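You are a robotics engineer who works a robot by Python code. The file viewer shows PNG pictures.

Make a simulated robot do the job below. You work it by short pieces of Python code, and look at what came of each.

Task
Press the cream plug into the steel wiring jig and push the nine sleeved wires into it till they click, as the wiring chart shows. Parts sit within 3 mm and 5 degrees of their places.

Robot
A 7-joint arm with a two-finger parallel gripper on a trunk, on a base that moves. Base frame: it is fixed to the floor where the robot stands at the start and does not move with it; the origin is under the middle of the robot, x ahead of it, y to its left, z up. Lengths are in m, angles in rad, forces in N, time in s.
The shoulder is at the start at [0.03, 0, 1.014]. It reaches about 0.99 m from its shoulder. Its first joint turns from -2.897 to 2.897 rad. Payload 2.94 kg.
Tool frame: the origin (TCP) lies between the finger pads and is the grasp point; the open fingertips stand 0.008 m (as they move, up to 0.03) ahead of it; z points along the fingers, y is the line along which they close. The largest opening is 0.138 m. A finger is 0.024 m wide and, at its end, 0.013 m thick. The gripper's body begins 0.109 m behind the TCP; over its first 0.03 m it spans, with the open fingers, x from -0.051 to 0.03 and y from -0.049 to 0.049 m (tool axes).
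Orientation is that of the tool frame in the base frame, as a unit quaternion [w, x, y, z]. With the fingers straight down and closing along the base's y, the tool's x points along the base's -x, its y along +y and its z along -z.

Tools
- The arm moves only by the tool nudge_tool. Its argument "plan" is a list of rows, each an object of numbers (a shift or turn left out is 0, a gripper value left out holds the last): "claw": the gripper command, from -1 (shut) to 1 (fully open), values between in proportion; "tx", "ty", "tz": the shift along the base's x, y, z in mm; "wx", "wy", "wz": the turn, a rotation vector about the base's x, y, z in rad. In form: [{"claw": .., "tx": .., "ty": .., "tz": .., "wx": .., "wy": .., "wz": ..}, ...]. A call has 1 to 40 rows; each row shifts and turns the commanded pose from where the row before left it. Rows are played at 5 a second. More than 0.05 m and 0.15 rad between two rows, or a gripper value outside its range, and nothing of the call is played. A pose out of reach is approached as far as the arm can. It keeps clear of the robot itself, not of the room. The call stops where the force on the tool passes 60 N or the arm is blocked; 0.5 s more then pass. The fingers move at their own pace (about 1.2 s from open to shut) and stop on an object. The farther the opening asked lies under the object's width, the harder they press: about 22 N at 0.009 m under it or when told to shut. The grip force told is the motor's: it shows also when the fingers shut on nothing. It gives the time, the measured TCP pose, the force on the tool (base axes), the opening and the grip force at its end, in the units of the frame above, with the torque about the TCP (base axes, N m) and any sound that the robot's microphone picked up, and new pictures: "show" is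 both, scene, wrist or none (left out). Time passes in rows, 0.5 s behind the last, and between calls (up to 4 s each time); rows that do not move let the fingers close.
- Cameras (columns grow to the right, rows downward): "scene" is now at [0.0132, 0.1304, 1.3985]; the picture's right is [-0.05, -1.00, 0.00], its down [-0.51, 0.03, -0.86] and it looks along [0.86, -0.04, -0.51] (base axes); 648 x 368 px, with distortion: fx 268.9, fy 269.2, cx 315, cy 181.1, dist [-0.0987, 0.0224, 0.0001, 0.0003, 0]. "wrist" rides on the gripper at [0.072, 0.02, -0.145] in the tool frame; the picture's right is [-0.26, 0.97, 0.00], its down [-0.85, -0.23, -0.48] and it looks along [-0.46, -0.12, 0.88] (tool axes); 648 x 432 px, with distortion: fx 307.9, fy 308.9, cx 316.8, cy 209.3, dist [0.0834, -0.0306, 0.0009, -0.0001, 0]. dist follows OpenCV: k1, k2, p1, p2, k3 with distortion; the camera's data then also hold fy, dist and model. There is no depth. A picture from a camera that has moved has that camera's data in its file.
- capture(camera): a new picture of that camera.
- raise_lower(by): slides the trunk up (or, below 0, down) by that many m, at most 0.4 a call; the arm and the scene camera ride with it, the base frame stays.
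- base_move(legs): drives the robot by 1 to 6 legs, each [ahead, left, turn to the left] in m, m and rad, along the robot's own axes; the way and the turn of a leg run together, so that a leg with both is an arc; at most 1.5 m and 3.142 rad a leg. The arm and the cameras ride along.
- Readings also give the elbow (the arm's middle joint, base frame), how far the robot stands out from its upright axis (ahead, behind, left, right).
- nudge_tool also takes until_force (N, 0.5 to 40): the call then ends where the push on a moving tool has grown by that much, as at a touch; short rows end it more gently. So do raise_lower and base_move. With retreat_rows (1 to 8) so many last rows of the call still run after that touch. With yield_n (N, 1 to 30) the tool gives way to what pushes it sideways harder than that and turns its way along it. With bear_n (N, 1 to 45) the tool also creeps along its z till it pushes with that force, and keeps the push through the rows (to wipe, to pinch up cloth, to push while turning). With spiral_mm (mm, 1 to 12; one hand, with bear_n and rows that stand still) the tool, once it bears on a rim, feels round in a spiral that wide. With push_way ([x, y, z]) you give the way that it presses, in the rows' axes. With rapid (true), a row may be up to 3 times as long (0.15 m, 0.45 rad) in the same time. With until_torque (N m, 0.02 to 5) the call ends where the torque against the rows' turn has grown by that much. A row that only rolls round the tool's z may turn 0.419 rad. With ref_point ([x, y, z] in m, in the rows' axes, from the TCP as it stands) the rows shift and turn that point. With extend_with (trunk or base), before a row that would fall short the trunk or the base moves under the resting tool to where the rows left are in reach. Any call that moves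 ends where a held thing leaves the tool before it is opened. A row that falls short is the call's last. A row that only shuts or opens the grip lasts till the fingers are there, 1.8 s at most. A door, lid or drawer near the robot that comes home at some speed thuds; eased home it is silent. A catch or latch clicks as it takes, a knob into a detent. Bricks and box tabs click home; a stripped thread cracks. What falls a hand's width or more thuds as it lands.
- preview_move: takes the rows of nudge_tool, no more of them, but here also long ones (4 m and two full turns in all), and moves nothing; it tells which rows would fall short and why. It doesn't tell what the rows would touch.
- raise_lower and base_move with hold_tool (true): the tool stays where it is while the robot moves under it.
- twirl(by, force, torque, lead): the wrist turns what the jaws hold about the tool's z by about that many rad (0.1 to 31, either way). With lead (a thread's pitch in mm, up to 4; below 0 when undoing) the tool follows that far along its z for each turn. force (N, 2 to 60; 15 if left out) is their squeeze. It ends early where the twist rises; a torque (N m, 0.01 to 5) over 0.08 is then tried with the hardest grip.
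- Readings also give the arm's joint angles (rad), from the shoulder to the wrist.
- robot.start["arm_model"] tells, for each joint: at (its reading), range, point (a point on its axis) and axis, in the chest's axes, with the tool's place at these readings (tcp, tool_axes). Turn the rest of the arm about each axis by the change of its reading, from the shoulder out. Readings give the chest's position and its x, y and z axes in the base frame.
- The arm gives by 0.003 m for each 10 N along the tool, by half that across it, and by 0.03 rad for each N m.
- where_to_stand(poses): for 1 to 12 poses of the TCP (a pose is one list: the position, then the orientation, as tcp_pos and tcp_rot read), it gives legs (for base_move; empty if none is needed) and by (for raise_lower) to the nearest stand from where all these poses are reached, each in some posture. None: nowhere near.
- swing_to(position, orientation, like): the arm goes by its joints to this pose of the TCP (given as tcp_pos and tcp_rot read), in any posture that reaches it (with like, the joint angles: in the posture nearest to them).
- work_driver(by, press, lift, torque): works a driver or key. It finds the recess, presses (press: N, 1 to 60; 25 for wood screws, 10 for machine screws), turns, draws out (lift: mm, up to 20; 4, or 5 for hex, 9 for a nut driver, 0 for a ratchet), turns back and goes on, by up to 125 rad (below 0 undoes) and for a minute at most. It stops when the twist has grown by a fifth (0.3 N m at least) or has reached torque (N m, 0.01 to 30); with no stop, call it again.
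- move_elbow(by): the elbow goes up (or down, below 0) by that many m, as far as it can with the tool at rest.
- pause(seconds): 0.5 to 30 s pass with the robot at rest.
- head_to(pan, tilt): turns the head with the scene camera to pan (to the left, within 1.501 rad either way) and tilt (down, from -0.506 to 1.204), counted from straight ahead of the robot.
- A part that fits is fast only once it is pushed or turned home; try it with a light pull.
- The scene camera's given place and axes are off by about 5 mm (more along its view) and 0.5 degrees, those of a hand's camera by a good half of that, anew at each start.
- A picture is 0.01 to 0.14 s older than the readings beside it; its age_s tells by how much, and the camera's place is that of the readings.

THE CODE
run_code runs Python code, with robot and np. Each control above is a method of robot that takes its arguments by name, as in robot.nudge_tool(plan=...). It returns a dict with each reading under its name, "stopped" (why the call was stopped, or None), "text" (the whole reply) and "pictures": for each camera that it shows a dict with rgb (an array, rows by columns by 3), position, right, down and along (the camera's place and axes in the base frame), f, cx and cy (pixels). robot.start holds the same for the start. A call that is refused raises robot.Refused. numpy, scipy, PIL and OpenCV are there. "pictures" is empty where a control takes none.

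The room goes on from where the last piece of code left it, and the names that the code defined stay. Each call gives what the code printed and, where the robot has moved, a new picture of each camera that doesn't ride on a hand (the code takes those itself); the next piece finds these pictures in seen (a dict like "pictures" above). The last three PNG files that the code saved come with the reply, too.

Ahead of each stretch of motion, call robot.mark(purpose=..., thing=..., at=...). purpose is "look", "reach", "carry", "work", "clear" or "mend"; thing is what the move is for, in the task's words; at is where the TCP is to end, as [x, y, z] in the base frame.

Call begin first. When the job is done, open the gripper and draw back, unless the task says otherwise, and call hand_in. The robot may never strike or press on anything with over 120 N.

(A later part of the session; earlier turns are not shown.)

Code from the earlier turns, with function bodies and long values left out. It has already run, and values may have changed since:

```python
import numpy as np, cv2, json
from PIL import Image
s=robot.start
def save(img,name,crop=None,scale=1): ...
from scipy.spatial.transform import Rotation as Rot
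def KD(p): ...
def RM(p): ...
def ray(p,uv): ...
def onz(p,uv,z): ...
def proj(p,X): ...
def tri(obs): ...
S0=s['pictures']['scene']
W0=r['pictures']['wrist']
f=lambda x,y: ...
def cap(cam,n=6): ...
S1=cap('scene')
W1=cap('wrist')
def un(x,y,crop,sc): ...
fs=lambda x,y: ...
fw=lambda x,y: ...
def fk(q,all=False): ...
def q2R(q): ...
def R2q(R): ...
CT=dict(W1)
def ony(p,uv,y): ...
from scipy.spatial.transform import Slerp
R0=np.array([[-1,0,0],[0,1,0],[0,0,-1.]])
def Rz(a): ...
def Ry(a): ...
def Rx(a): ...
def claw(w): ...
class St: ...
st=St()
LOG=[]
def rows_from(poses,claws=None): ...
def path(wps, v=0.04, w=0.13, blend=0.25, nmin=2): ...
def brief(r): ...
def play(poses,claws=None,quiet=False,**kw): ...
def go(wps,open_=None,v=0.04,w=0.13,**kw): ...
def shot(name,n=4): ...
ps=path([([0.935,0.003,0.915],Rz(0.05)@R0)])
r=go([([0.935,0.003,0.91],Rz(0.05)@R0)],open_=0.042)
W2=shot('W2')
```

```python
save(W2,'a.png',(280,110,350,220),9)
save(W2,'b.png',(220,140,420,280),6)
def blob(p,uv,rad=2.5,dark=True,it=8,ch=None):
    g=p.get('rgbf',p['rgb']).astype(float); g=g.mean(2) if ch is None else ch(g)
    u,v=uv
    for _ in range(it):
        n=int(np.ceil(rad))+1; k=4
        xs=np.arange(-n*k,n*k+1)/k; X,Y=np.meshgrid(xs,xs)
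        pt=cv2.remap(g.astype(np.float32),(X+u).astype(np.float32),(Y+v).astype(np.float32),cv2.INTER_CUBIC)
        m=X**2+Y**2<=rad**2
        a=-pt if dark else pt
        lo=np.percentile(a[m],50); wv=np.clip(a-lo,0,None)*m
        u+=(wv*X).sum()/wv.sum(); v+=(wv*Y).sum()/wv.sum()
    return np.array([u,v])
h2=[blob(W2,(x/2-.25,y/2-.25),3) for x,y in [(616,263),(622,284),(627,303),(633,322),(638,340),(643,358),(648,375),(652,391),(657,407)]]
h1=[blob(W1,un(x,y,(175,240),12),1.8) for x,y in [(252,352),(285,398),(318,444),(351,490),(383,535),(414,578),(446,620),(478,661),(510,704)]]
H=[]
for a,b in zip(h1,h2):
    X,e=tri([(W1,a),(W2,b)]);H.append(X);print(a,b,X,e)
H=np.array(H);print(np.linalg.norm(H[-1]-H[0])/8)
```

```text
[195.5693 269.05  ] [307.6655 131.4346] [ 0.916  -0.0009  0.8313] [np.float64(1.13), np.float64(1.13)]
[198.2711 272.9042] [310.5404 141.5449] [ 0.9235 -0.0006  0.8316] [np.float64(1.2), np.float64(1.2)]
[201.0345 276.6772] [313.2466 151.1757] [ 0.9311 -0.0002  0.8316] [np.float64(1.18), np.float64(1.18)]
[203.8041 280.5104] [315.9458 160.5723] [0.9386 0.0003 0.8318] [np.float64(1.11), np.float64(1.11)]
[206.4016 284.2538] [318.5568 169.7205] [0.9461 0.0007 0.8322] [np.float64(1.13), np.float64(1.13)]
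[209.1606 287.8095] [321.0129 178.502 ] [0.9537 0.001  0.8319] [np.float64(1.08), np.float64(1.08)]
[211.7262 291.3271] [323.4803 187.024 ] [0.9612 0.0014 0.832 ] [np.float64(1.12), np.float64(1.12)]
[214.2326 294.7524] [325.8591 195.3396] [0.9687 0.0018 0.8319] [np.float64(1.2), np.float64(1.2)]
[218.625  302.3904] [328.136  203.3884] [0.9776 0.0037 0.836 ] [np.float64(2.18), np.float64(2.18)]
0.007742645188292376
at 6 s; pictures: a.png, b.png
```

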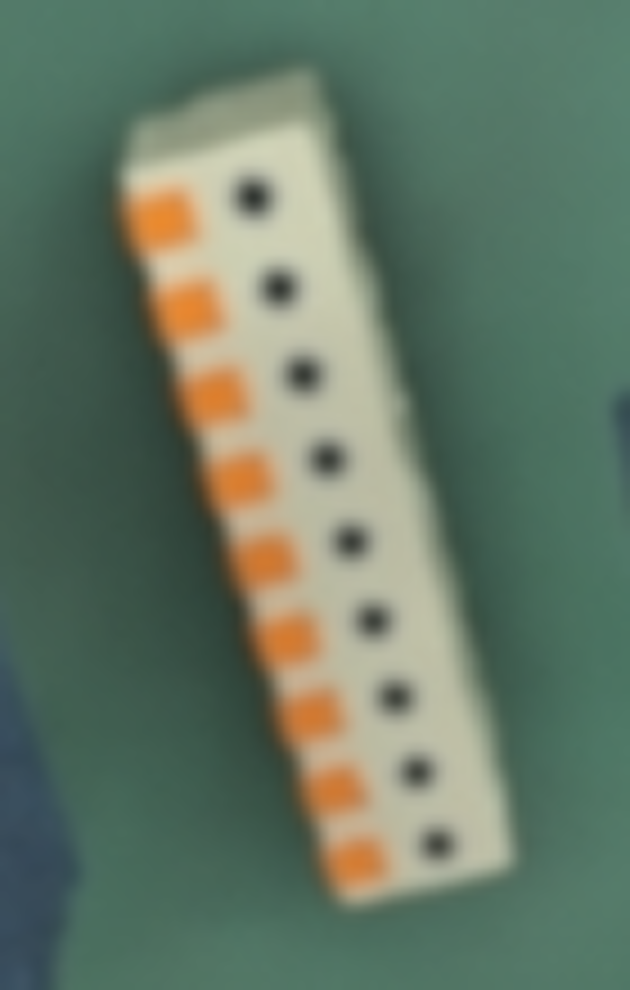

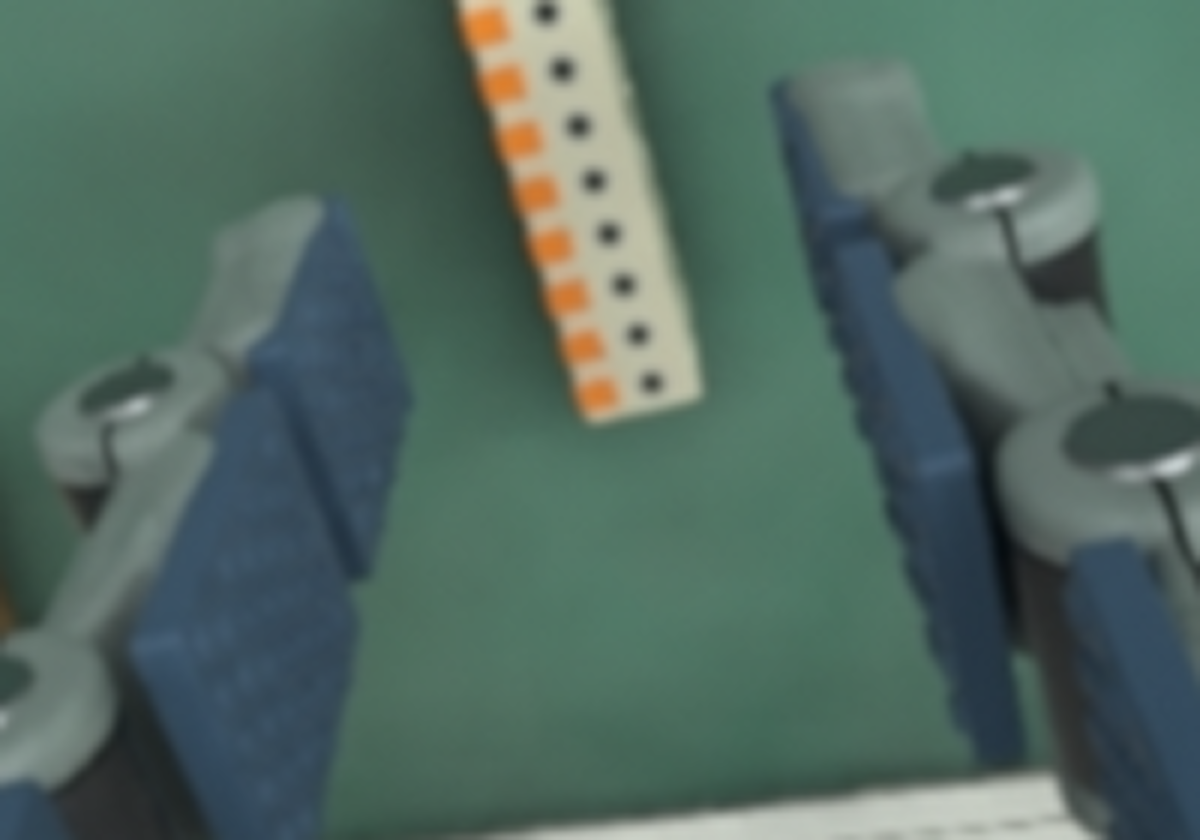

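```python
from scipy.optimize import least_squares
RC0=RM(CT);PC0=np.array([0.072,0.02,-0.145])
def camT(x):
    c=dict(CT);R=Rot.from_rotvec(x[3:6]).as_matrix()@RC0
    c.update(position=PC0+x[:3],right=R[:,0],down=R[:,1],along=R[:,2]);return c
fo=[(un(104,132,(440,130),10),1,1,0),(un(130,572,(440,130),10),-1,1,0),(un(462,375,(440,130),10),1,1,1),(un(466,880,(440,130),10),-1,1,1),
    (un(522,135,(135,195),10),1,-1,0),(un(712,487,(135,195),10),-1,-1,0),(un(165,520,(135,195),10),1,-1,1),(un(440,905,(135,195),10),-1,-1,1)]
f2=[(un(768,88,(220,140),6),1,1,0),(un(340,197,(220,140),6),1,-1,0),(un(416,392,(220,140),6),-1,-1,0),(un(368,580,(220,140),6),-1,-1,1),(un(275,350,(220,140),6),1,-1,1)]
def fres(x):
    c=camT(x);zo,z2,L,hw=x[6:10];e=[]
    for uv,sx,sy,b in fo: e+=list((proj(c,[sx*hw,sy*0.0689,zo-b*L])-uv)/0.7)
    for uv,sx,sy,b in f2: e+=list((proj(c,[sx*hw,sy*0.02095,z2-b*L])-uv)/0.7)
    return np.r_[e,x[:3]/0.003,x[3:6]/0.005]
o=least_squares(fres,np.r_[np.zeros(6),0.008,0.028,0.035,0.012]);print(o.x,np.round(o.fun,1))
XC=o.x[:6].copy()
def fix(p,x=None,pose=None):
    x=XC if x is None else x
    if pose is None:
        Rt=RM(p)@RC0.T; pt=np.array(p['position'])-Rt@PC0
    else: pt,Rt=pose
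    c=dict(p);R=Rt@Rot.from_rotvec(x[3:6]).as_matrix()@RC0
    c.update(position=pt+Rt@(PC0+x[:3]),right=R[:,0],down=R[:,1],along=R[:,2]);return c
for a,b in zip(h1[:8],h2): print(tri([(fix(W1),a),(fix(W2),b)]))
for uv in [(120,170),(313,120),(518,866),(338,910)]: print(onz(fix(W2),un(*uv,(280,110),9),0.832))
```

```text
[-0.0046  0.0005  0.      0.0075  0.0105 -0.0004  0.0012  0.023   0.0349  0.0114] [ 0.2 -1.4  0.6 -2.9 -1.1  0.9 -0.1  2.3 -2.1  0.3 -2.8 -0.7  3.2 -0.5 -0.8  0.7 -0.9 -0.9  0.1 -0.9 -0.9  1.   1.5  0.9  2.4  0.5 -1.5  0.2  0.
  1.5  2.1 -0.1]
(array([ 0.9175, -0.0025,  0.8311]), [np.float64(2.03), np.float64(2.03)])
(array([ 0.925 , -0.002 ,  0.8314]), [np.float64(2.1), np.float64(2.1)])
(array([ 0.9324, -0.0016,  0.8314]), [np.float64(2.07), np.float64(2.07)])
(array([ 0.94  , -0.0011,  0.8316]), [np.float64(2.0), np.float64(2.0)])
(array([ 0.9474, -0.0007,  0.832 ]), [np.float64(2.02), np.float64(2.02)])
(array([ 0.955 , -0.0003,  0.8317]), [np.float64(1.96), np.float64(1.96)])
(array([0.9624, 0.0001, 0.8318]), [np.float64(1.99), np.float64(1.99)])
(array([0.9698, 0.0005, 0.8318]), [np.float64(2.07), np.float64(2.07)])
[ 0.9148 -0.0113  0.832 ]
[0.9143 0.0046 0.832 ]
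[0.9829 0.0084 0.832 ]
[ 0.9839 -0.0086  0.832 ]
at 6 s; pictures: none, as the robot has not moved
```

```python
robot.mark(purpose='reach',thing='cream plug',at=[0.9485,-0.0015,0.845])
r=go([([0.9483,-0.001,0.875],Rz(0.056)@R0),([0.9483,-0.001,0.845],Rz(0.056)@R0)],open_=0.032,v=0.02)
W3=shot('W3'); save(W3,'a.png',(200,80,440,300),5)
print(st.R.T@(W3['position']-st.p))
```

```text
t: 7.4 | tcp_pos: [0.9487, -0.001, 0.8452] | tcp_rot: [-0.001, -0.03, 1.0, 0.0] | force: [0.2, 0.6, 0.9] | ft_torque: [0.0, 0.01, -0.01] | gripper_width: 0.0319 | gripper_force: 0.0 | joint angles: [0.367, 0.927, -0.068, 0.991, 0.056, 1.229, -0.539] | joints allow a turn about the tool's z of: [3.84, -2.793] | chest position: [0.337, 0.2851, 1.0147] | stopped: None
  err mm [0.4 0.  0.2] rot [-0.0001  0.002   0.004 ]
[ 0.0705  0.0206 -0.1456]
at 7 s; pictures: scene, a.png
```

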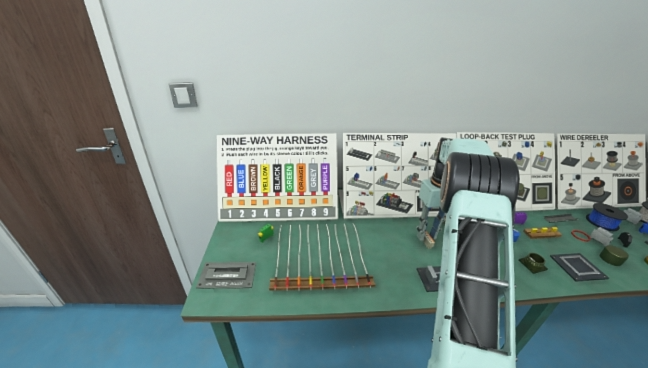

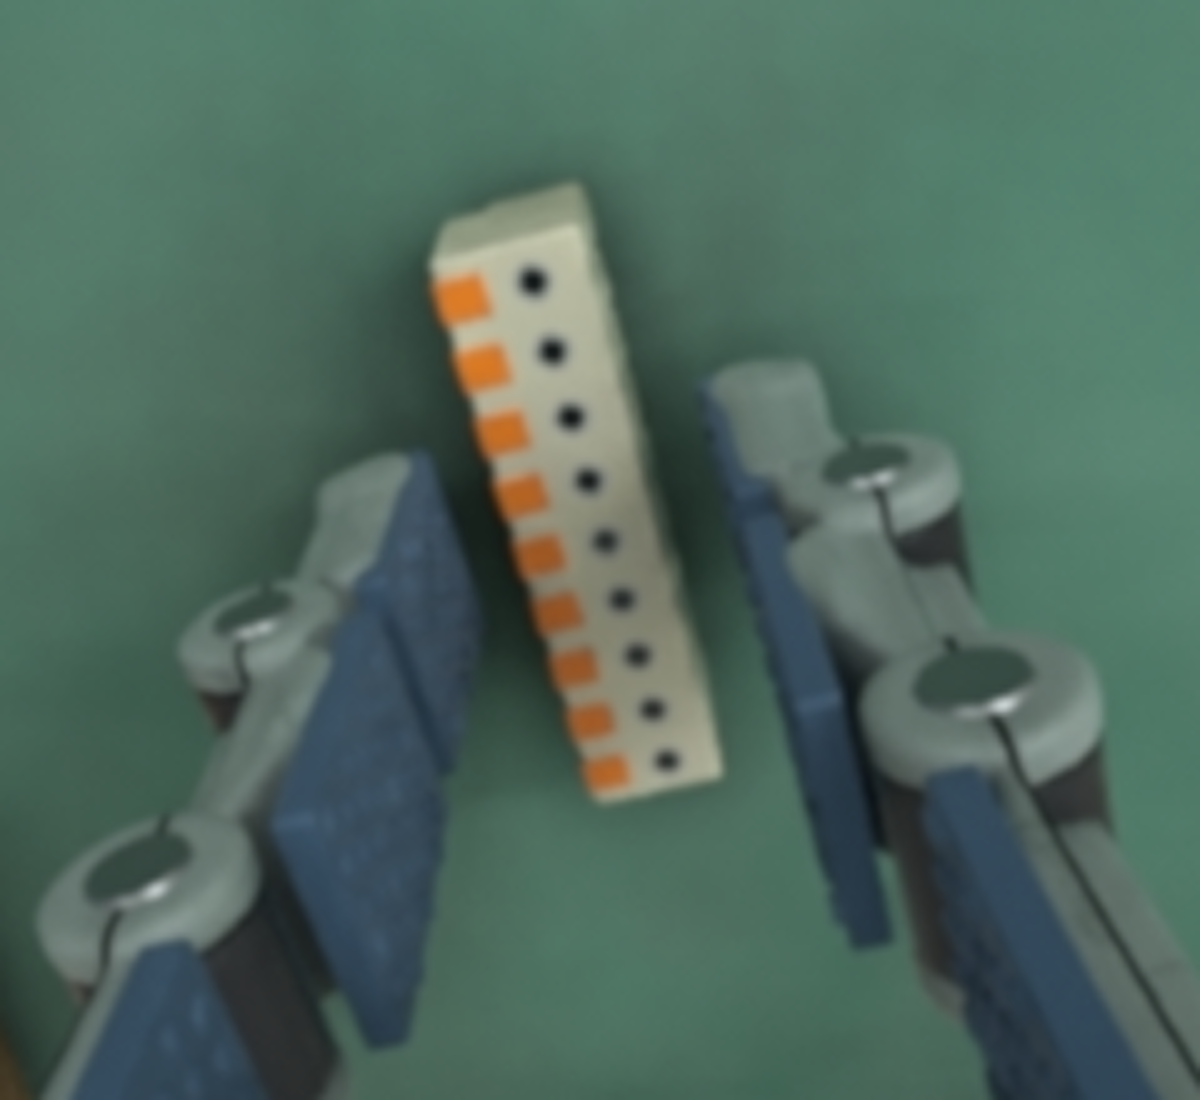

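```python
h3=[blob(W3,un(x,y,(200,80),5),4) for x,y in [(533,281),(552,350),(571,417),(588,480),(605,541),(622,600),(638,656),(653,709),(667,761)]]
print(np.array(h3))
def holes_in_tool(hs,x=None,pitch=0.0075):
    c=camT(XC if x is None else x)
    def res(v):
        d=np.array([-1,v[3],v[4]]);d/=np.linalg.norm(d)
        return np.concatenate([proj(c,v[:3]+d*pitch*(i-4))-h for i,h in enumerate(hs) if h is not None])
    o=least_squares(res,[0,0,0.012,0,0]);return o.x,np.abs(o.fun).max()
print(holes_in_tool(h3),holes_in_tool(h2));print(holes_in_tool(h3,np.zeros(6)),holes_in_tool(h2,np.zeros(6)))
v,_=holes_in_tool(h3);c=camT(XC)
for uv in [(429,265),(579,222),(724,776),(596,803)]: print(onz(c,un(*uv,(200,80),5),v[2]))
P=onz(c,un(579,222,(200,80),5),v[2]);o_,d_=ray(c,un(581,181,(200,80),5));print(o_+d_*(P[0]-o_[0])/d_[0])
for uv in [(427,452),(484,625)]: print(ony(c,un(*uv,(200,80),5),-0.016))
print(onz(c,un(698,386,(200,80),5),0.0235))
for a,b in zip(h3,h2): print(tri([(W3,a),(W2,b)]))
```

```text
[[306.1601 135.8805]
 [310.0069 149.8299]
 [313.7417 163.0397]
 [317.1996 175.7353]
 [320.684  187.7971]
 [323.9254 199.4392]
 [327.0747 210.6051]
 [330.0524 221.4089]
 [332.8898 231.6512]]
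(array([-0.0004,  0.0025,  0.0122, -0.0102,  0.0198]), np.float64(0.06631496052011698)) (array([-0.0132, -0.0025,  0.0767, -0.0009,  0.0179]), np.float64(0.045981117671630045))
(array([ 0.0026,  0.0032,  0.0117, -0.0105,  0.0094]), np.float64(0.06631495892560224)) (array([-0.0109, -0.0013,  0.076 , -0.0013,  0.0074]), np.float64(0.045981115435552056))
[ 0.0338 -0.007   0.0122]
[0.034  0.0089 0.0122]
[-0.0339  0.0085  0.0122]
[-0.0337 -0.0075  0.0122]
[0.034  0.0089 0.0322]
[ 0.0107 -0.016   0.0243]
[-0.0122 -0.016   0.0234]
[0.0105 0.0163 0.0235]
(array([ 0.9268, -0.0028,  0.7922]), [np.float64(0.96), np.float64(0.96)])
(array([0.9256, 0.0007, 0.8284]), [np.float64(0.97), np.float64(0.97)])
(array([0.9315, 0.0015, 0.8337]), [np.float64(1.0), np.float64(1.0)])
(array([0.9391, 0.0018, 0.8334]), [np.float64(0.97), np.float64(0.97)])
(array([0.9471, 0.0022, 0.8322]), [np.float64(1.0), np.float64(1.0)])
(array([0.9545, 0.0025, 0.8325]), [np.float64(1.02), np.float64(1.02)])
(array([0.9621, 0.0029, 0.8323]), [np.float64(1.02), np.float64(1.02)])
(array([0.9698, 0.0033, 0.8321]), [np.float64(1.01), np.float64(1.01)])
(array([0.9778, 0.0035, 0.8312]), [np.float64(1.01), np.float64(1.01)])
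at 7 s; pictures: none, as the robot has not moved
```

```python
save(W1,'a.png',(580,50,648,150),10)
save(S1,'b.png',(192,255,262,295),18)
```

```text
at 7 s; pictures: a.png, b.png
```

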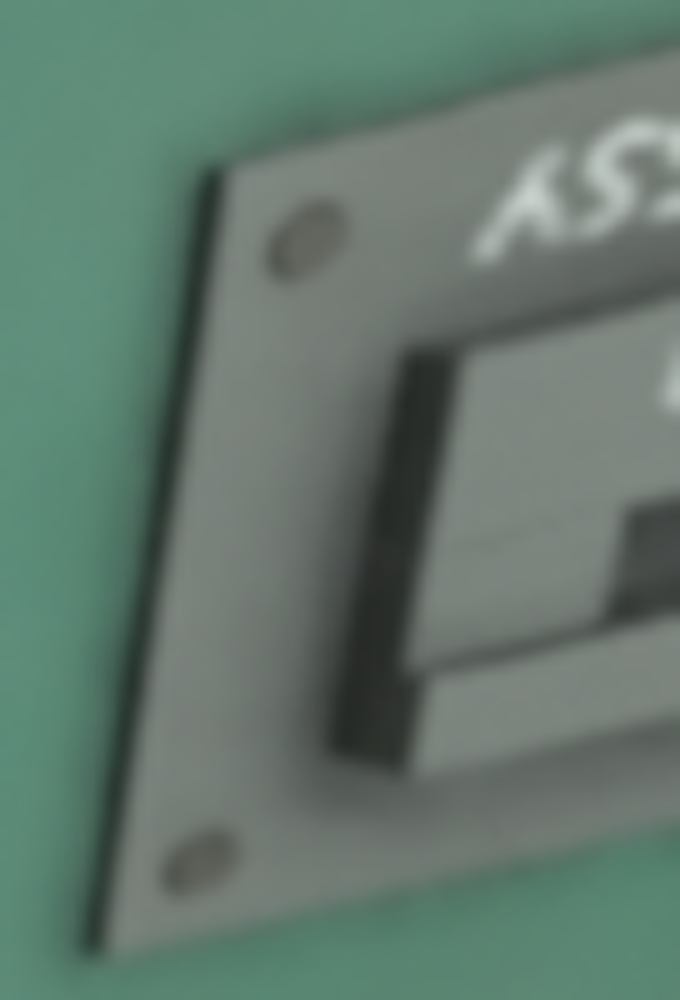

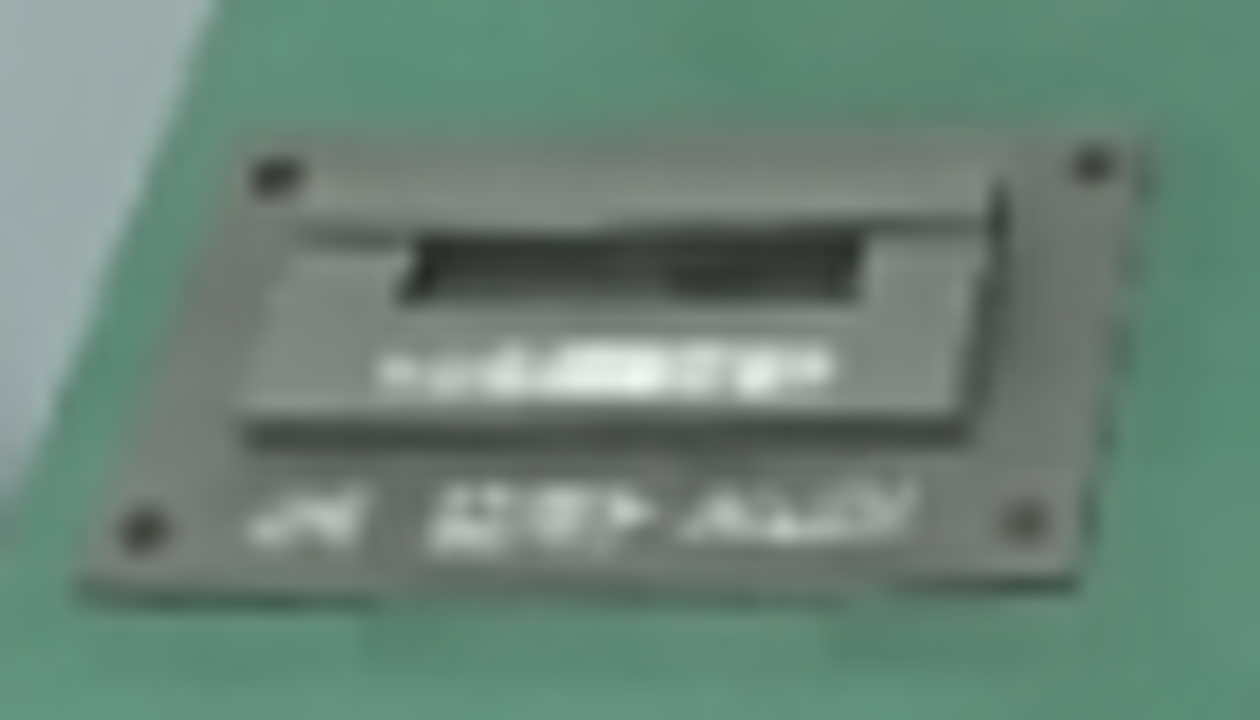

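```python
fw=lambda x,y:un(x,y,(580,50),10)
def above(p,P,uv):
    o,d=ray(p,uv);t=((P-o)[:2]@d[:2])/(d[:2]@d[:2]);return o+d*t
P=onz(W1,fw(80,953),0.812);print(P,above(W1,P,fw(105,960)))
P=onz(W1,fw(403,348),0.815);print(P,above(W1,P,fw(465,352)))
P=onz(W1,fw(326,758),0.815);print(P,above(W1,P,fw(408,778)))
print(onz(W1,fw(625,508),0.823))
fs=lambda x,y:un(x,y,(192,255),18)
for uv in [(395,305),(860,300),(240,420),(955,412)]: print(onz(S1,fs(*uv),0.823))
```

```text
[0.9062 0.5259 0.812 ] [0.906  0.526  0.8156]
[0.8436 0.5504 0.815 ] [0.8432 0.5506 0.8224]
[0.8887 0.5475 0.815 ] [0.8884 0.5477 0.8256]
[0.8656 0.5679 0.823 ]
[0.8774 0.6392 0.823 ]
[0.8727 0.5681 0.823 ]
[0.8568 0.6581 0.823 ]
[0.85   0.5513 0.823 ]
at 7 s; pictures: none, as the robot has not moved
```

```python
p=st.p+st.R@np.array([0,0.0007,-0.0035])
robot.mark(purpose='reach',thing='cream plug',at=p.tolist())
r=play([(p,st.R),(p,st.R),(p,st.R)],[claw(0.026),claw(0.004),claw(0.004)])
W4=shot('W4'); save(W4,'a.png',(200,80,440,300),5)
```

```text
t: 8.6 | tcp_pos: [0.9482, -0.0001, 0.8501] | tcp_rot: [-0.001, -0.03, 1.0, 0.0] | force: [-0.4, -1.2, -0.9] | mean force: [0.03, -0.31, 0.27] | ft_torque: [0.01, 0.03, 0.01] | gripper_width: 0.0161 | gripper_force: 22.2 | joint angles: [0.367, 0.916, -0.068, 0.997, 0.056, 1.23, -0.541] | joints allow a turn about the tool's z of: [3.84, -2.793] | chest position: [0.3369, 0.2851, 1.0147] | stopped: None
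  err mm [-0.0608  0.2011  1.6   ] rot [-0.0001  0.002   0.004 ]
at 9 s; pictures: scene, a.png
```

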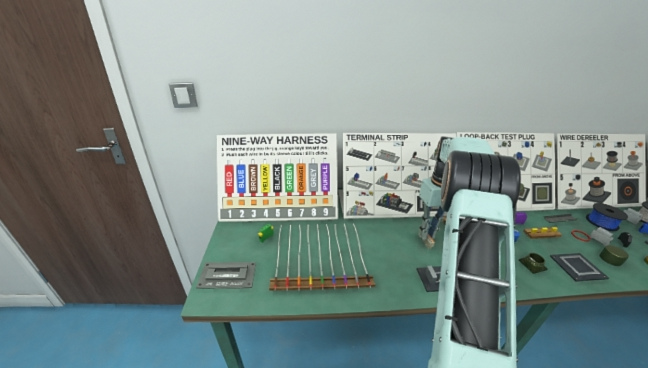

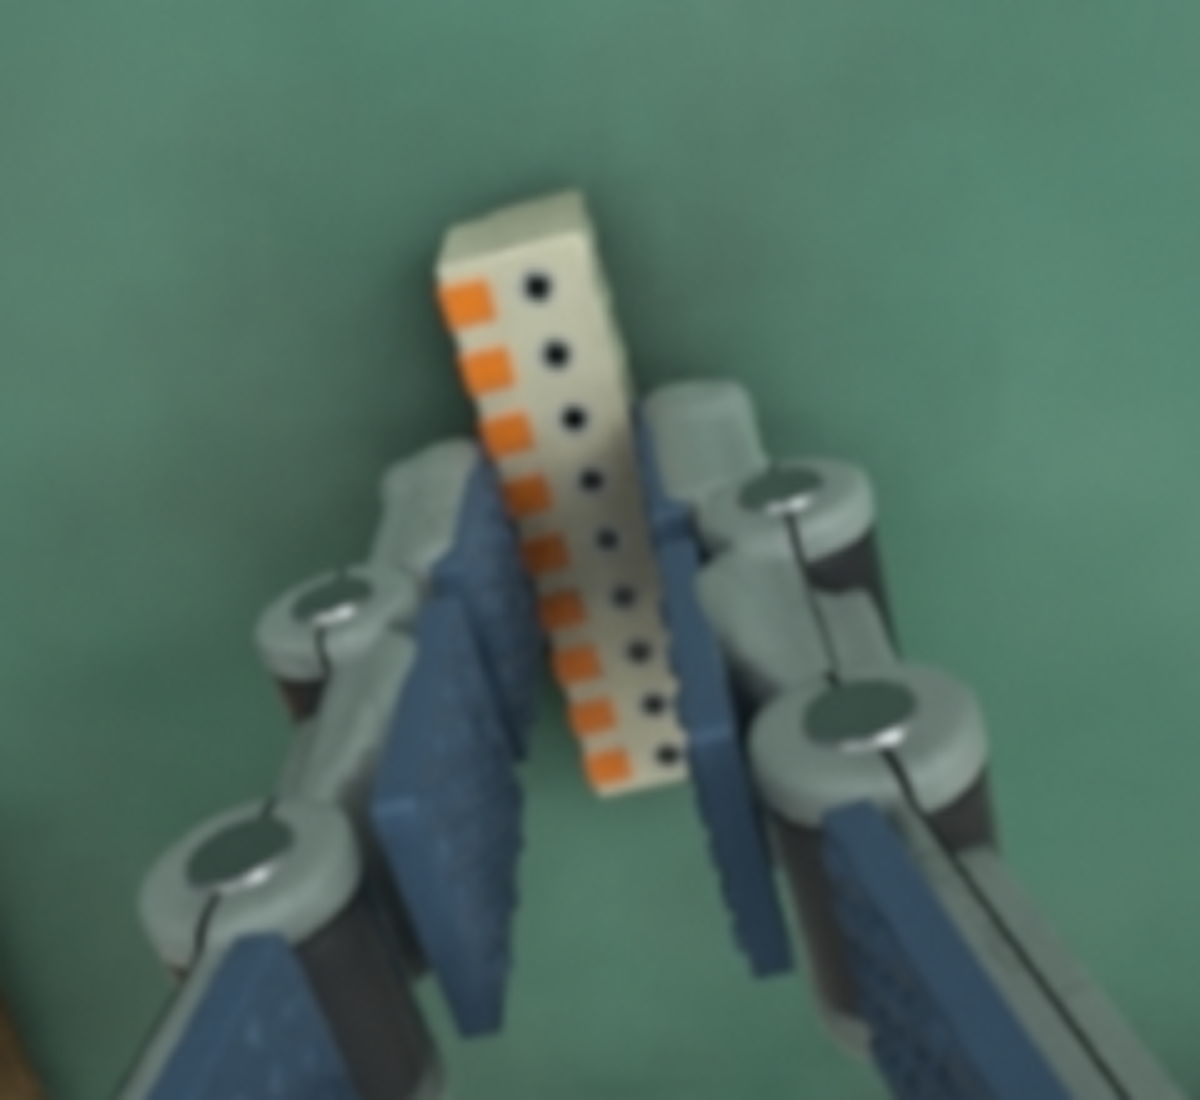

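```python
h4=[blob(W4,un(x,y,(200,80),5),3.6) for x,y in [(537,287),(556,355),(574,419),(591,480),(607,540),(624,597),(639,652),(654,705),(668,755)]]
print(holes_in_tool(h4[:8]))
RJ=Rz(-0.065-np.pi/2)@R0
wps=[(st.p+[0,0,0.055],st.R),([0.885,0.40,0.925],Rz(-1.25)@R0),([0.872,0.555,0.905],RJ)]
ps=path(wps,0.044);print(len(ps),robot.preview_move(plan=rows_from(ps))['text'])
robot.mark(purpose='carry',thing='cream plug',at=[0.876,0.602,0.853])
r=play(ps)
W5=shot('W5'); save(W5,'a.png',None,2)
print(st.R.T@(W5['position']-st.p))
```

```text
(array([-0.0024,  0.0023,  0.0173, -0.007 ,  0.002 ]), np.float64(0.13907001558828824))
17 every row is in reach
t: 12.5 | tcp_pos: [0.8723, 0.5567, 0.9045] | tcp_rot: [-0.001, 0.729, 0.684, 0.002] | force: [0.3, -1.3, 0.4] | ft_torque: [-0.03, 0.03, -0.02] | gripper_width: 0.0161 | gripper_force: 21.8 | joint angles: [-0.733, 0.642, -0.288, 1.358, 0.188, 1.164, 2.005] | joints allow a turn about the tool's z of: [1.396, -5.585] | chest position: [0.337, 0.285, 1.0147] | stopped: None
  err mm [ 0.3  1.7 -0.5] rot [ 0.0042 -0.0016  0.0013]
[ 0.074   0.0191 -0.1451]
at 12 s; pictures: scene, a.png
```

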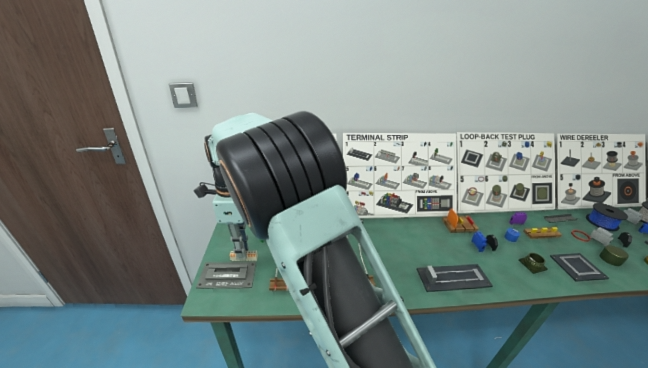

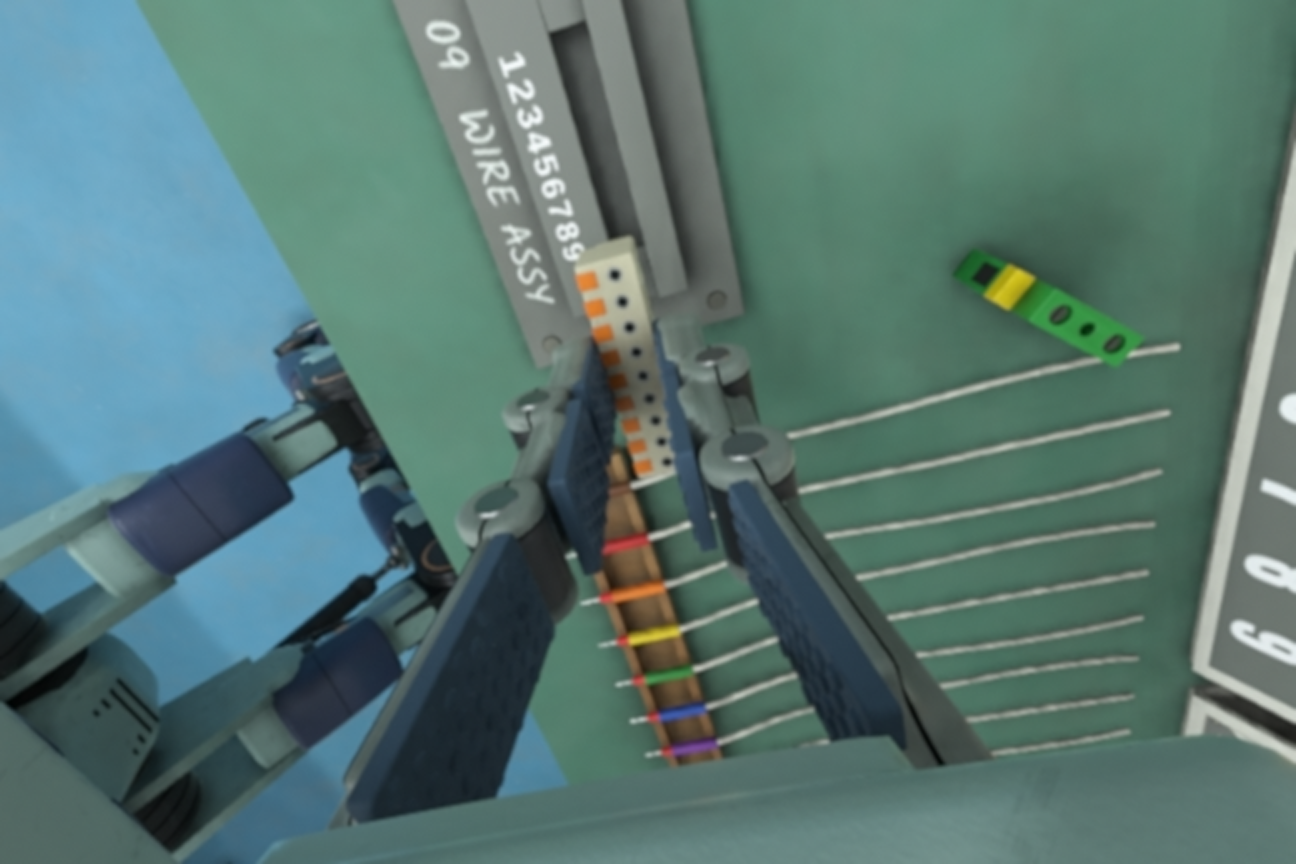

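```python
def enh(p,crop,sc,name,lo=1,hi=99.5):
    g=p.get('rgbf',p['rgb']).astype(np.float32)[crop[1]:crop[3],crop[0]:crop[2]]
    a,b=np.percentile(g,[lo,hi]);g=cv2.resize(g,None,fx=sc,fy=sc,interpolation=cv2.INTER_CUBIC)
    im=np.clip((g-a)/(b-a)*255,0,255).astype(np.uint8)
    if name: Image.fromarray(im).save(name)
    return im
enh(W5,(220,0,385,190),6,'a.png',1,95)
save(W5,'b.png',(280,220,380,390),7)
h5=[blob(W5,h,3.6) for h in h4];print(holes_in_tool(h5[:8]))
```

```text
(array([-0.0024,  0.0023,  0.0172, -0.0077,  0.005 ]), np.float64(0.10741299616927336))
at 12 s; pictures: a.png, b.png
```

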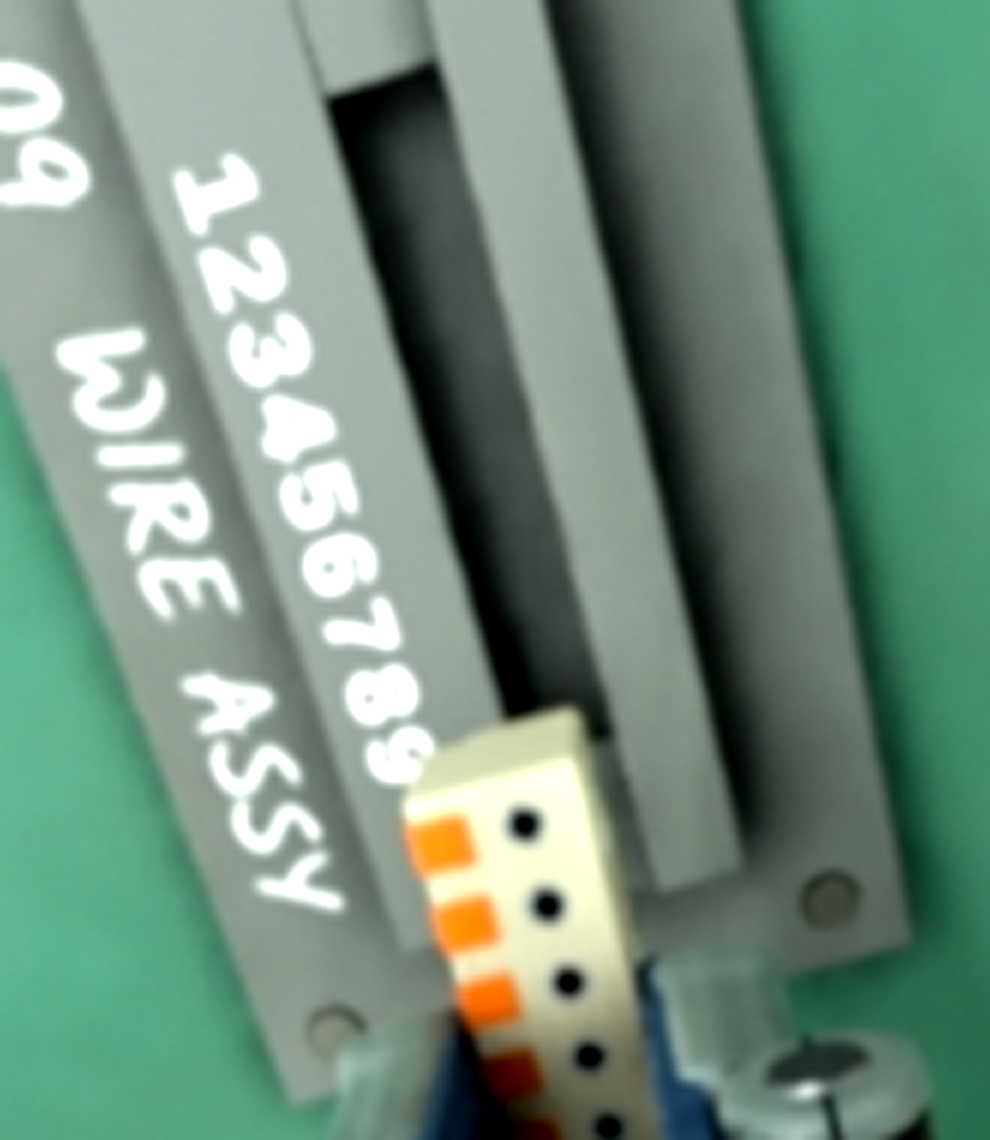

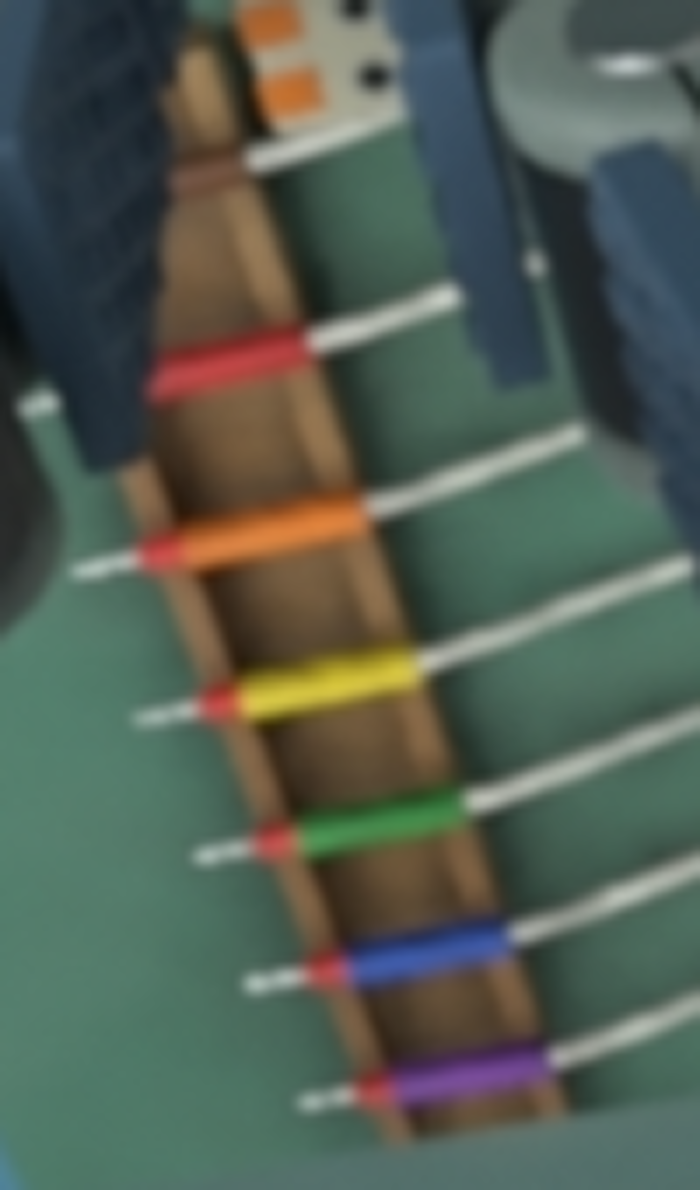

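```python
def tool_from_cam(p):
    Rt=RM(p)@RC0.T; return np.array(p['position'])-Rt@PC0,Rt
for p in LOG:
    rr=p['r'];pc,Rc=tool_from_cam(p);pf,Rf=fk(rr['joint angles']);C=np.array(rr['chest axes']).T;pf=C@pf+rr['chest position'];Rf=C@Rf
    p0,R0_=p['cmd']
    print(p['name'],'cam',np.round((pc-p0)*1e3,1),'tcp',np.round((rr['tcp_pos']-p0)*1e3,1),'fk',np.round((pf-p0)*1e3,1),'| rot',*[np.round(Rot.from_matrix(R@R0_.T).as_rotvec()*1e3,1) for R in (Rc,q2R(rr['tcp_rot']),Rf)])
def tiles(items,name,half=10,sc=12,cols=6):
    ims=[]
    for p,uv in items:
        g=p['rgb'];M=np.array([[sc,0,-(uv[0]-half)*sc],[0,sc,-(uv[1]-half)*sc]],float)
        im=cv2.warpAffine(g,M,(2*half*sc,2*half*sc),flags=cv2.INTER_CUBIC);c=half*sc
        cv2.drawMarker(im,(c,c),(255,0,255),cv2.MARKER_CROSS,14,1);im[0]=0;im[:,0]=0;ims.append(im)
    while len(ims)%cols: ims.append(ims[0]*0)
    Image.fromarray(np.vstack([np.hstack(ims[i:i+cols]) for i in range(0,len(ims),cols)])).save(name)
h=lambda x,y:(x/2-.25,y/2-.25)
a5=lambda x,y:un(x,y,(220,0),6);b5=lambda x,y:un(x,y,(280,220),7);c1=lambda x,y:un(x,y,(295,50),4);j1=lambda x,y:un(x,y,(580,50),10)
OBS={}
for n,a,b in [('or_t',(749,135),(72,573)),('or_0',(750,200),(184,550)),('or_1',(749,296),(366,511)),('ye_t',(631,170),(135,721)),('ye_0',(634,231),(241,703)),('ye_1',(637,325),(418,665)),('gr_t',(516,203),(194,858)),('gr_0',(521,264),(298,840)),('gr_1',(529,353),(466,804)),('bl_t',(405,233),(244,986)),('bl_0',(413,294),(346,970)),('bl_1',(422,382),(510,937)),('pu_t',(297,262),(298,1104)),('pu_1',(322,408),(550,1061))]:
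    OBS[n]=[(W1,c1(*a)),(W5,b5(*b))]
OBS['scrBR']=[(W1,j1(202,862)),(W5,a5(830,898))];OBS['scrFR']=[(W1,j1(308,240)),(W5,a5(336,1034))]
OBS['plBR']=[(W1,j1(105,960)),(W5,a5(911,943))];OBS['plFR']=[(W1,j1(228,170)),(W5,a5(290,1105))]
OBS['bwBR']=[(W1,j1(408,778)),(W5,a5(744,870))];OBS['bwFR']=[(W1,j1(423,682)),(W5,a5(657,893))];OBS['fwFR']=[(W1,j1(465,352)),(W5,a5(402,953))]
for i,(a,b) in enumerate([((1008,532),(1170,412)),((964,541),(1162,471)),((921,547),(1155,524)),((880,555),(1148,573)),((839,562),(1143,619)),((799,570),(1137,659)),((761,577),(1133,697)),((723,584),(1130,733))]):
    OBS['end%d'%i]=[(W1,h(*a)),(W5,h(*b))]
OBS['end6'].append((W2,h(1222,442)));OBS['end7'].append((W2,h(1147,451)))
tiles([o for i in range(8) for o in OBS['end%d'%i]],'a.png',8,12)
```

```text
W1 cam [-0.4 -0.7  0.6] tcp [ 0.3 -0.3 -0.1] fk [-0.3  0.2 -0. ] | rot [-1.1  0.4  0.5] [0. 0. 0.] [-0.1  0.2  0.2]
W2 cam [ 0.2 -0.8  1. ] tcp [0.8 0.8 0.7] fk [ 0.1 -0.9  0.5] | rot [-0.4  0.7 -0.9] [-0.  2. -0.] [ 0.2  1.8 -1.6]
W3 cam [1.  1.2 0.3] tcp [0.4 0.  0.2] fk [ 0.5 -0.8 -0. ] | rot [1.8 3.9 3.4] [-0.1  2.   4. ] [0.2 4.3 0.4]
W4 cam [-1.   0.1  0.4] tcp [-0.1  0.2  1.6] fk [-0.  -1.3  1.6] | rot [1.2 3.3 4.4] [-0.1  2.   4. ] [-1.2  0.4  2. ]
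W5 cam [-0.3  2.8 -0.3] tcp [ 0.3  1.7 -0.5] fk [0.4 0.4 0. ] | rot [ 5.4 -1.7  3. ] [ 4.2 -1.6  1.3] [ 3.2 -2.9  0.6]
at 12 s; pictures: a.png
```

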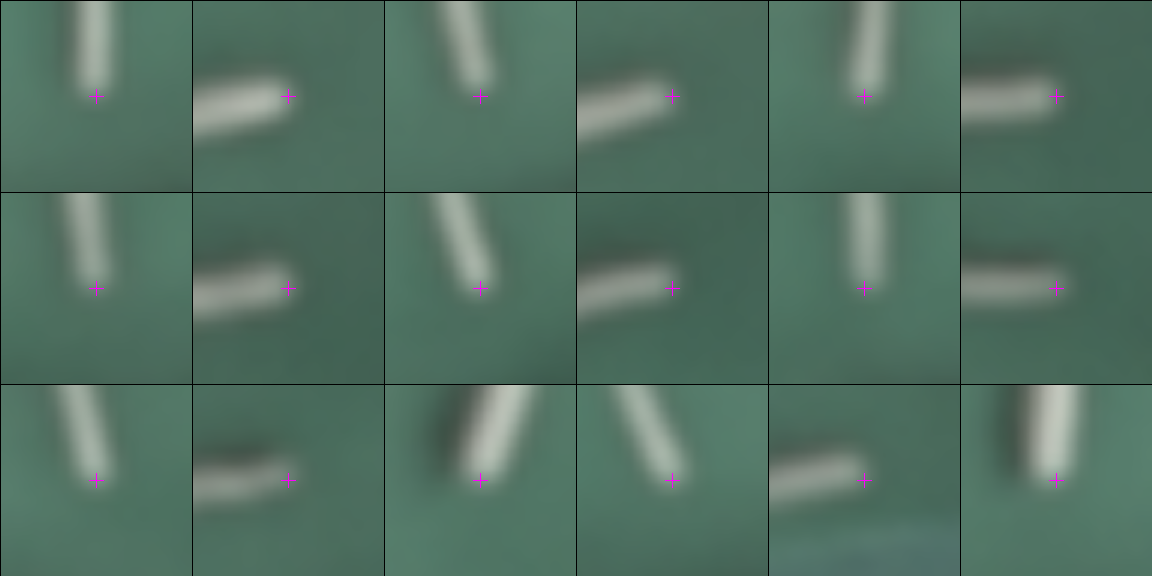

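```python
def prior_pose(p):
    rr=p['r'];pc,Rc=tool_from_cam(p);pf,Rf=fk(rr['joint angles']);C=np.array(rr['chest axes']).T;pf=C@pf+rr['chest position'];Rf=C@Rf
    p0,R0_=p['cmd']
    pos=0.36*pc+0.36*np.array(rr['tcp_pos'])+0.28*p0 if np.linalg.norm(p0-rr['tcp_pos'])<0.003 else 0.5*(pc+rr['tcp_pos'])
    return pos,Rot.from_matrix([Rc,q2R(rr['tcp_rot']),Rf]).mean([1,1,0.5]).as_matrix()
for i in range(9):
    OBS['h%d'%i]=([(W1,h1[i])] if i<8 else [])+[(W2,h2[i]),(W3,h3[i])]
KW,DW=KD(W1)
def projc(c):
    x=c[:,0]/c[:,2];y=c[:,1]/c[:,2];r2=x*x+y*y;k=1+DW[0]*r2+DW[1]*r2*r2
    xd=x*k+2*DW[2]*x*y+DW[3]*(r2+2*x*x);yd=y*k+DW[2]*(r2+2*y*y)+2*DW[3]*x*y
    return np.c_[KW[0,0]*xd+KW[0,2],KW[1,1]*yd+KW[1,2]]
LEVEL=[['h%d'%i for i in range(9)],['end%d'%i for i in range(8)],['scrBR','scrFR'],['plBR','plFR'],['bwBR','bwFR'],['or_0','ye_0','gr_0','bl_0'],['or_1','ye_1','gr_1','bl_1','pu_1'],['or_t','ye_t','gr_t','bl_t','pu_t']]
DIST=[('h0','h8',0.06)]
def BA(verbose=True):
    global XC,PT
    views=[];names=[n for n in OBS if len(OBS[n])>=2]
    for n in names:
        for p,_ in OBS[n]:
            if not any(p is v for v in views): views.append(p)
    vi=[];pi=[];uv=[];sg=[]
    for j,n in enumerate(names):
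        for p,u in OBS[n]:
            vi.append([k for k,v in enumerate(views) if v is p][0]);pi.append(j);uv.append(u);sg.append(0.15 if n[0] in 'hH' else 0.45)
    vi=np.array(vi);pi=np.array(pi);uv=np.array(uv,float);sg=np.array(sg)[:,None]
    pr=[prior_pose(v) for v in views];P0=np.array([a for a,b in pr]);RR0=np.array([b for a,b in pr]);nv=len(views)
    X0=np.array([tri([(fix(p,np.zeros(6),prior_pose(p)),u) for p,u in OBS[n]])[0] for n in names])
    idx={n:j for j,n in enumerate(names)}
    def unpack(x):
        d=x[6:6+6*nv].reshape(nv,6);return x[:6],d,P0+d[:,:3],Rot.from_rotvec(d[:,3:]).as_matrix()@RR0,x[6+6*nv:].reshape(-1,3)
    def res(x):
        xc,d,P,R,X=unpack(x);Rc=R@(Rot.from_rotvec(xc[3:]).as_matrix()@RC0);pc=P+R@(PC0+xc[:3])
        c=np.einsum('ni,nij->nj',X[pi]-pc[vi],Rc[vi]);e=[((projc(c)-uv)/sg).ravel(),(d[:,:3]/0.00045).ravel(),(d[:,3:]/0.0008).ravel(),xc[:3]/0.003,xc[3:]/0.005]
        for L in LEVEL:
            z=X[[idx[n] for n in L if n in idx],2]
            if len(z): e.append((z-z.mean())/0.0001)
        for a,b,l in DIST: e.append([(np.linalg.norm(X[idx[a]]-X[idx[b]])-l)/0.00005])
        return np.concatenate(e)
    o=least_squares(res,np.r_[np.zeros(6+6*nv),X0.ravel()],loss='soft_l1',f_scale=2,x_scale=0.001)
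    xc,d,P,R,X=unpack(o.x);XC=xc.copy();PT=dict(zip(names,X))
    for k,v in enumerate(views): v['pose']=(P[k],R[k])
    cov=np.linalg.inv(o.jac.T@o.jac)
    print('XC',xc*1e3,'sd',np.sqrt(np.diag(cov))[:6]*1e3,'rms',np.sqrt(np.mean(o.fun[:2*len(uv)]**2)))
    if verbose:
        for k,v in enumerate(views): print(v['name'],np.round(d[k]*1e3,2),'vs cmd',np.round((P[k]-v['cmd'][0])*1e3,2))
    e=np.linalg.norm(o.fun[:2*len(uv)].reshape(-1,2),axis=1)
    print('outliers',[(names[pi[i]],views[vi[i]]['name'],round(e[i],1)) for i in np.where(e>3)[0]])
BA()
for n in PT: print(n,PT[n])
def F(p): return fix(p,XC,p.get('pose') or prior_pose(p))
```

```text
XC [-2.7927  0.1771 -0.0212  0.927  -2.2673 -5.8216] sd [1.1631 0.8469 2.9999 1.9535 1.8877 2.5678] rms 0.3280982981853496
W1 [ 0.19  0.11 -0.22 -0.22  0.14  0.17] vs cmd [ 0.16 -0.25 -0.05]
W5 [-0.04 -0.03  0.46 -0.28 -0.15  0.13] vs cmd [-0.04  1.58  0.16]
W2 [-0.29  0.12 -0.52  0.03  0.15 -0.1 ] vs cmd [0.07 0.12 0.08]
W3 [ 0.13 -0.21  0.27 -0.   -0.05 -0.08] vs cmd [0.63 0.21 0.45]
outliers []
or_t [0.7967 0.4131 0.8177]
or_0 [0.8138 0.4123 0.8182]
or_1 [0.8408 0.4107 0.8177]
ye_t [0.7953 0.3825 0.8177]
ye_0 [0.8119 0.3815 0.8182]
ye_1 [0.8391 0.3799 0.8177]
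gr_t [0.7939 0.3516 0.8177]
gr_0 [0.8108 0.3506 0.8182]
gr_1 [0.8376 0.3494 0.8176]
bl_t [0.7918 0.3209 0.8177]
bl_0 [0.8091 0.3199 0.8182]
bl_1 [0.8361 0.318  0.8176]
pu_t [0.7904 0.2901 0.8177]
pu_1 [0.8344 0.2875 0.8176]
scrBR [0.9033 0.5416 0.809 ]
scrFR [0.8333 0.5449 0.809 ]
plBR [0.9122 0.532  0.8088]
plFR [0.8231 0.5366 0.8088]
bwBR [0.8936 0.5527 0.8206]
bwFR [0.8824 0.5532 0.8206]
fwFR [0.8478 0.5553 0.8174]
end0 [1.0728 0.4302 0.8074]
end1 [1.0713 0.3991 0.8074]
end2 [1.0695 0.3684 0.8074]
end3 [1.0676 0.3376 0.8074]
end4 [1.066  0.3061 0.8074]
end5 [1.0641 0.2755 0.8074]
end6 [1.0625 0.2448 0.8074]
end7 [1.061  0.2143 0.8074]
h0 [0.9197 0.0012 0.8331]
h1 [0.9272 0.0016 0.8331]
h2 [0.9347 0.002  0.8331]
h3 [0.9422 0.0024 0.8331]
h4 [0.9497 0.0029 0.8331]
h5 [0.9572 0.0033 0.8331]
h6 [0.9647 0.0037 0.8331]
h7 [0.9722 0.0041 0.8331]
h8 [0.9796 0.0045 0.8331]
at 12 s; pictures: none, as the robot has not moved
```

```python
DIST=[];BA();print(np.linalg.norm(PT['h8']-PT['h0'])/8,PT['h4'],PT['end3'],PT['plBR'],PT['bwBR'],PT['fwFR'])
fw=lambda x,y:un(x,y,(175,240),12)
zt=PT['h4'][2]
for a,b in [((275,308),(340,188)),((572,712),(615,560))]:
    P=onz(F(W1),fw(*a),zt);print(P,above(F(W1),P,fw(*b)))
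def rect(p,z,c,half,res_=0.0001,yaw=0):
    nx=int(2*half[0]/res_);ny=int(2*half[1]/res_)
    X,Y=np.meshgrid(half[0]-np.arange(nx)*res_,half[1]-np.arange(ny)*res_,indexing='ij')
    Pw=np.c_[X.ravel(),Y.ravel(),0*X.ravel()]@Rz(yaw).T+[c[0],c[1],z]
    uv=projc((Pw-p['position'])@RM(p)).astype(np.float32)
    return cv2.remap(p['rgb'],uv[:,0].reshape(nx,ny),uv[:,1].reshape(nx,ny),cv2.INTER_CUBIC)
def edge(p,uv0,uv1,n=12,w=3,ch=None):
    g=p['rgbf'].mean(2) if ch is None else ch(p['rgbf']);uv0=np.array(uv0,float);uv1=np.array(uv1,float);d=uv1-uv0;nn=np.array([-d[1],d[0]])/np.linalg.norm(d);out=[]
    ss=np.arange(-w,w+.01,0.1)
    for t in np.linspace(0,1,n):
        q=uv0+t*d+ss[:,None]*nn;v=0
        for k in (-1,0,1):
            qq=(q+k*d/np.linalg.norm(d)).astype(np.float32);v=v+cv2.remap(g.astype(np.float32),qq[None,:,0],qq[None,:,1],cv2.INTER_CUBIC)[0]
        from scipy.ndimage import gaussian_filter1d as gf
        gr=np.abs(gf(v,6,order=1,mode='nearest'));out.append(q[np.argmax(gr)])
    return np.array(out)
zf=PT['fwFR'][2];zb=PT['bwBR'][2];c5=F(W5)
E={}
for n,a,b,z in [('front',(335,125),(497,695),zf),('back',(445,90),(603,700),zb),('backout',(555,30),(738,850),zb),('left',(345,96),(420,71),zf),('plate',(745,30),(905,900),PT['plBR'][2])]:
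    P=np.array([onz(c5,u,z) for u in edge(W5,a5(*a),a5(*b))]);E[n]=P
    if n!='left': k=np.polyfit(P[:,1]-0.605,P[:,0],1);print(n,k,np.std(P[:,0]-np.polyval(k,P[:,1]-0.605)))
    else: print(n,P.mean(0))
print(onz(c5,a5(600,741),zf))
enh(W1,(180,248,235,310),14,'a.png');enh(W3,(275,108,335,160),16,'b.png')
S5=cap('scene');save(S5,'c.png',(192,235,272,295),14)
```

```text
XC [-2.1534 -0.597  -0.0366 -0.509  -2.4074 -5.9184] sd [1.2188 0.9428 2.9999 2.1107 1.8832 2.5551] rms 0.31319249859943876
W1 [ 0.07  0.31 -0.24  0.05  0.06  0.13] vs cmd [ 0.04 -0.05 -0.06]
W5 [-0.05 -0.03  0.35 -0.21 -0.05  0.11] vs cmd [-0.04  1.58  0.06]
W2 [-0.24 -0.01 -0.3  -0.09  0.14 -0.01] vs cmd [ 0.12 -0.01  0.29]
W3 [ 0.21 -0.27  0.19 -0.01 -0.04 -0.1 ] vs cmd [0.71 0.15 0.37]
outliers []
0.007574514556796455 [0.9498 0.0021 0.8316] [1.0675 0.3378 0.8072] [0.9119 0.5326 0.8086] [0.8932 0.5533 0.8205] [0.8474 0.5559 0.8173]
[0.9142 0.0064 0.8316] [0.9142 0.0064 0.8084]
[0.9838 0.011  0.8316] [0.9826 0.0097 0.8049]
front [0.0497 0.8717] 4.374312313774352e-05
back [0.0509 0.8845] 9.449413136377392e-05
backout [0.0517 0.8962] 8.65155799327587e-05
left [0.8801 0.6444 0.8173]
plate [0.0525 0.916 ] 5.816652101678542e-05
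[0.8808 0.5734 0.8173]
at 12 s; pictures: a.png, b.png, c.png
```

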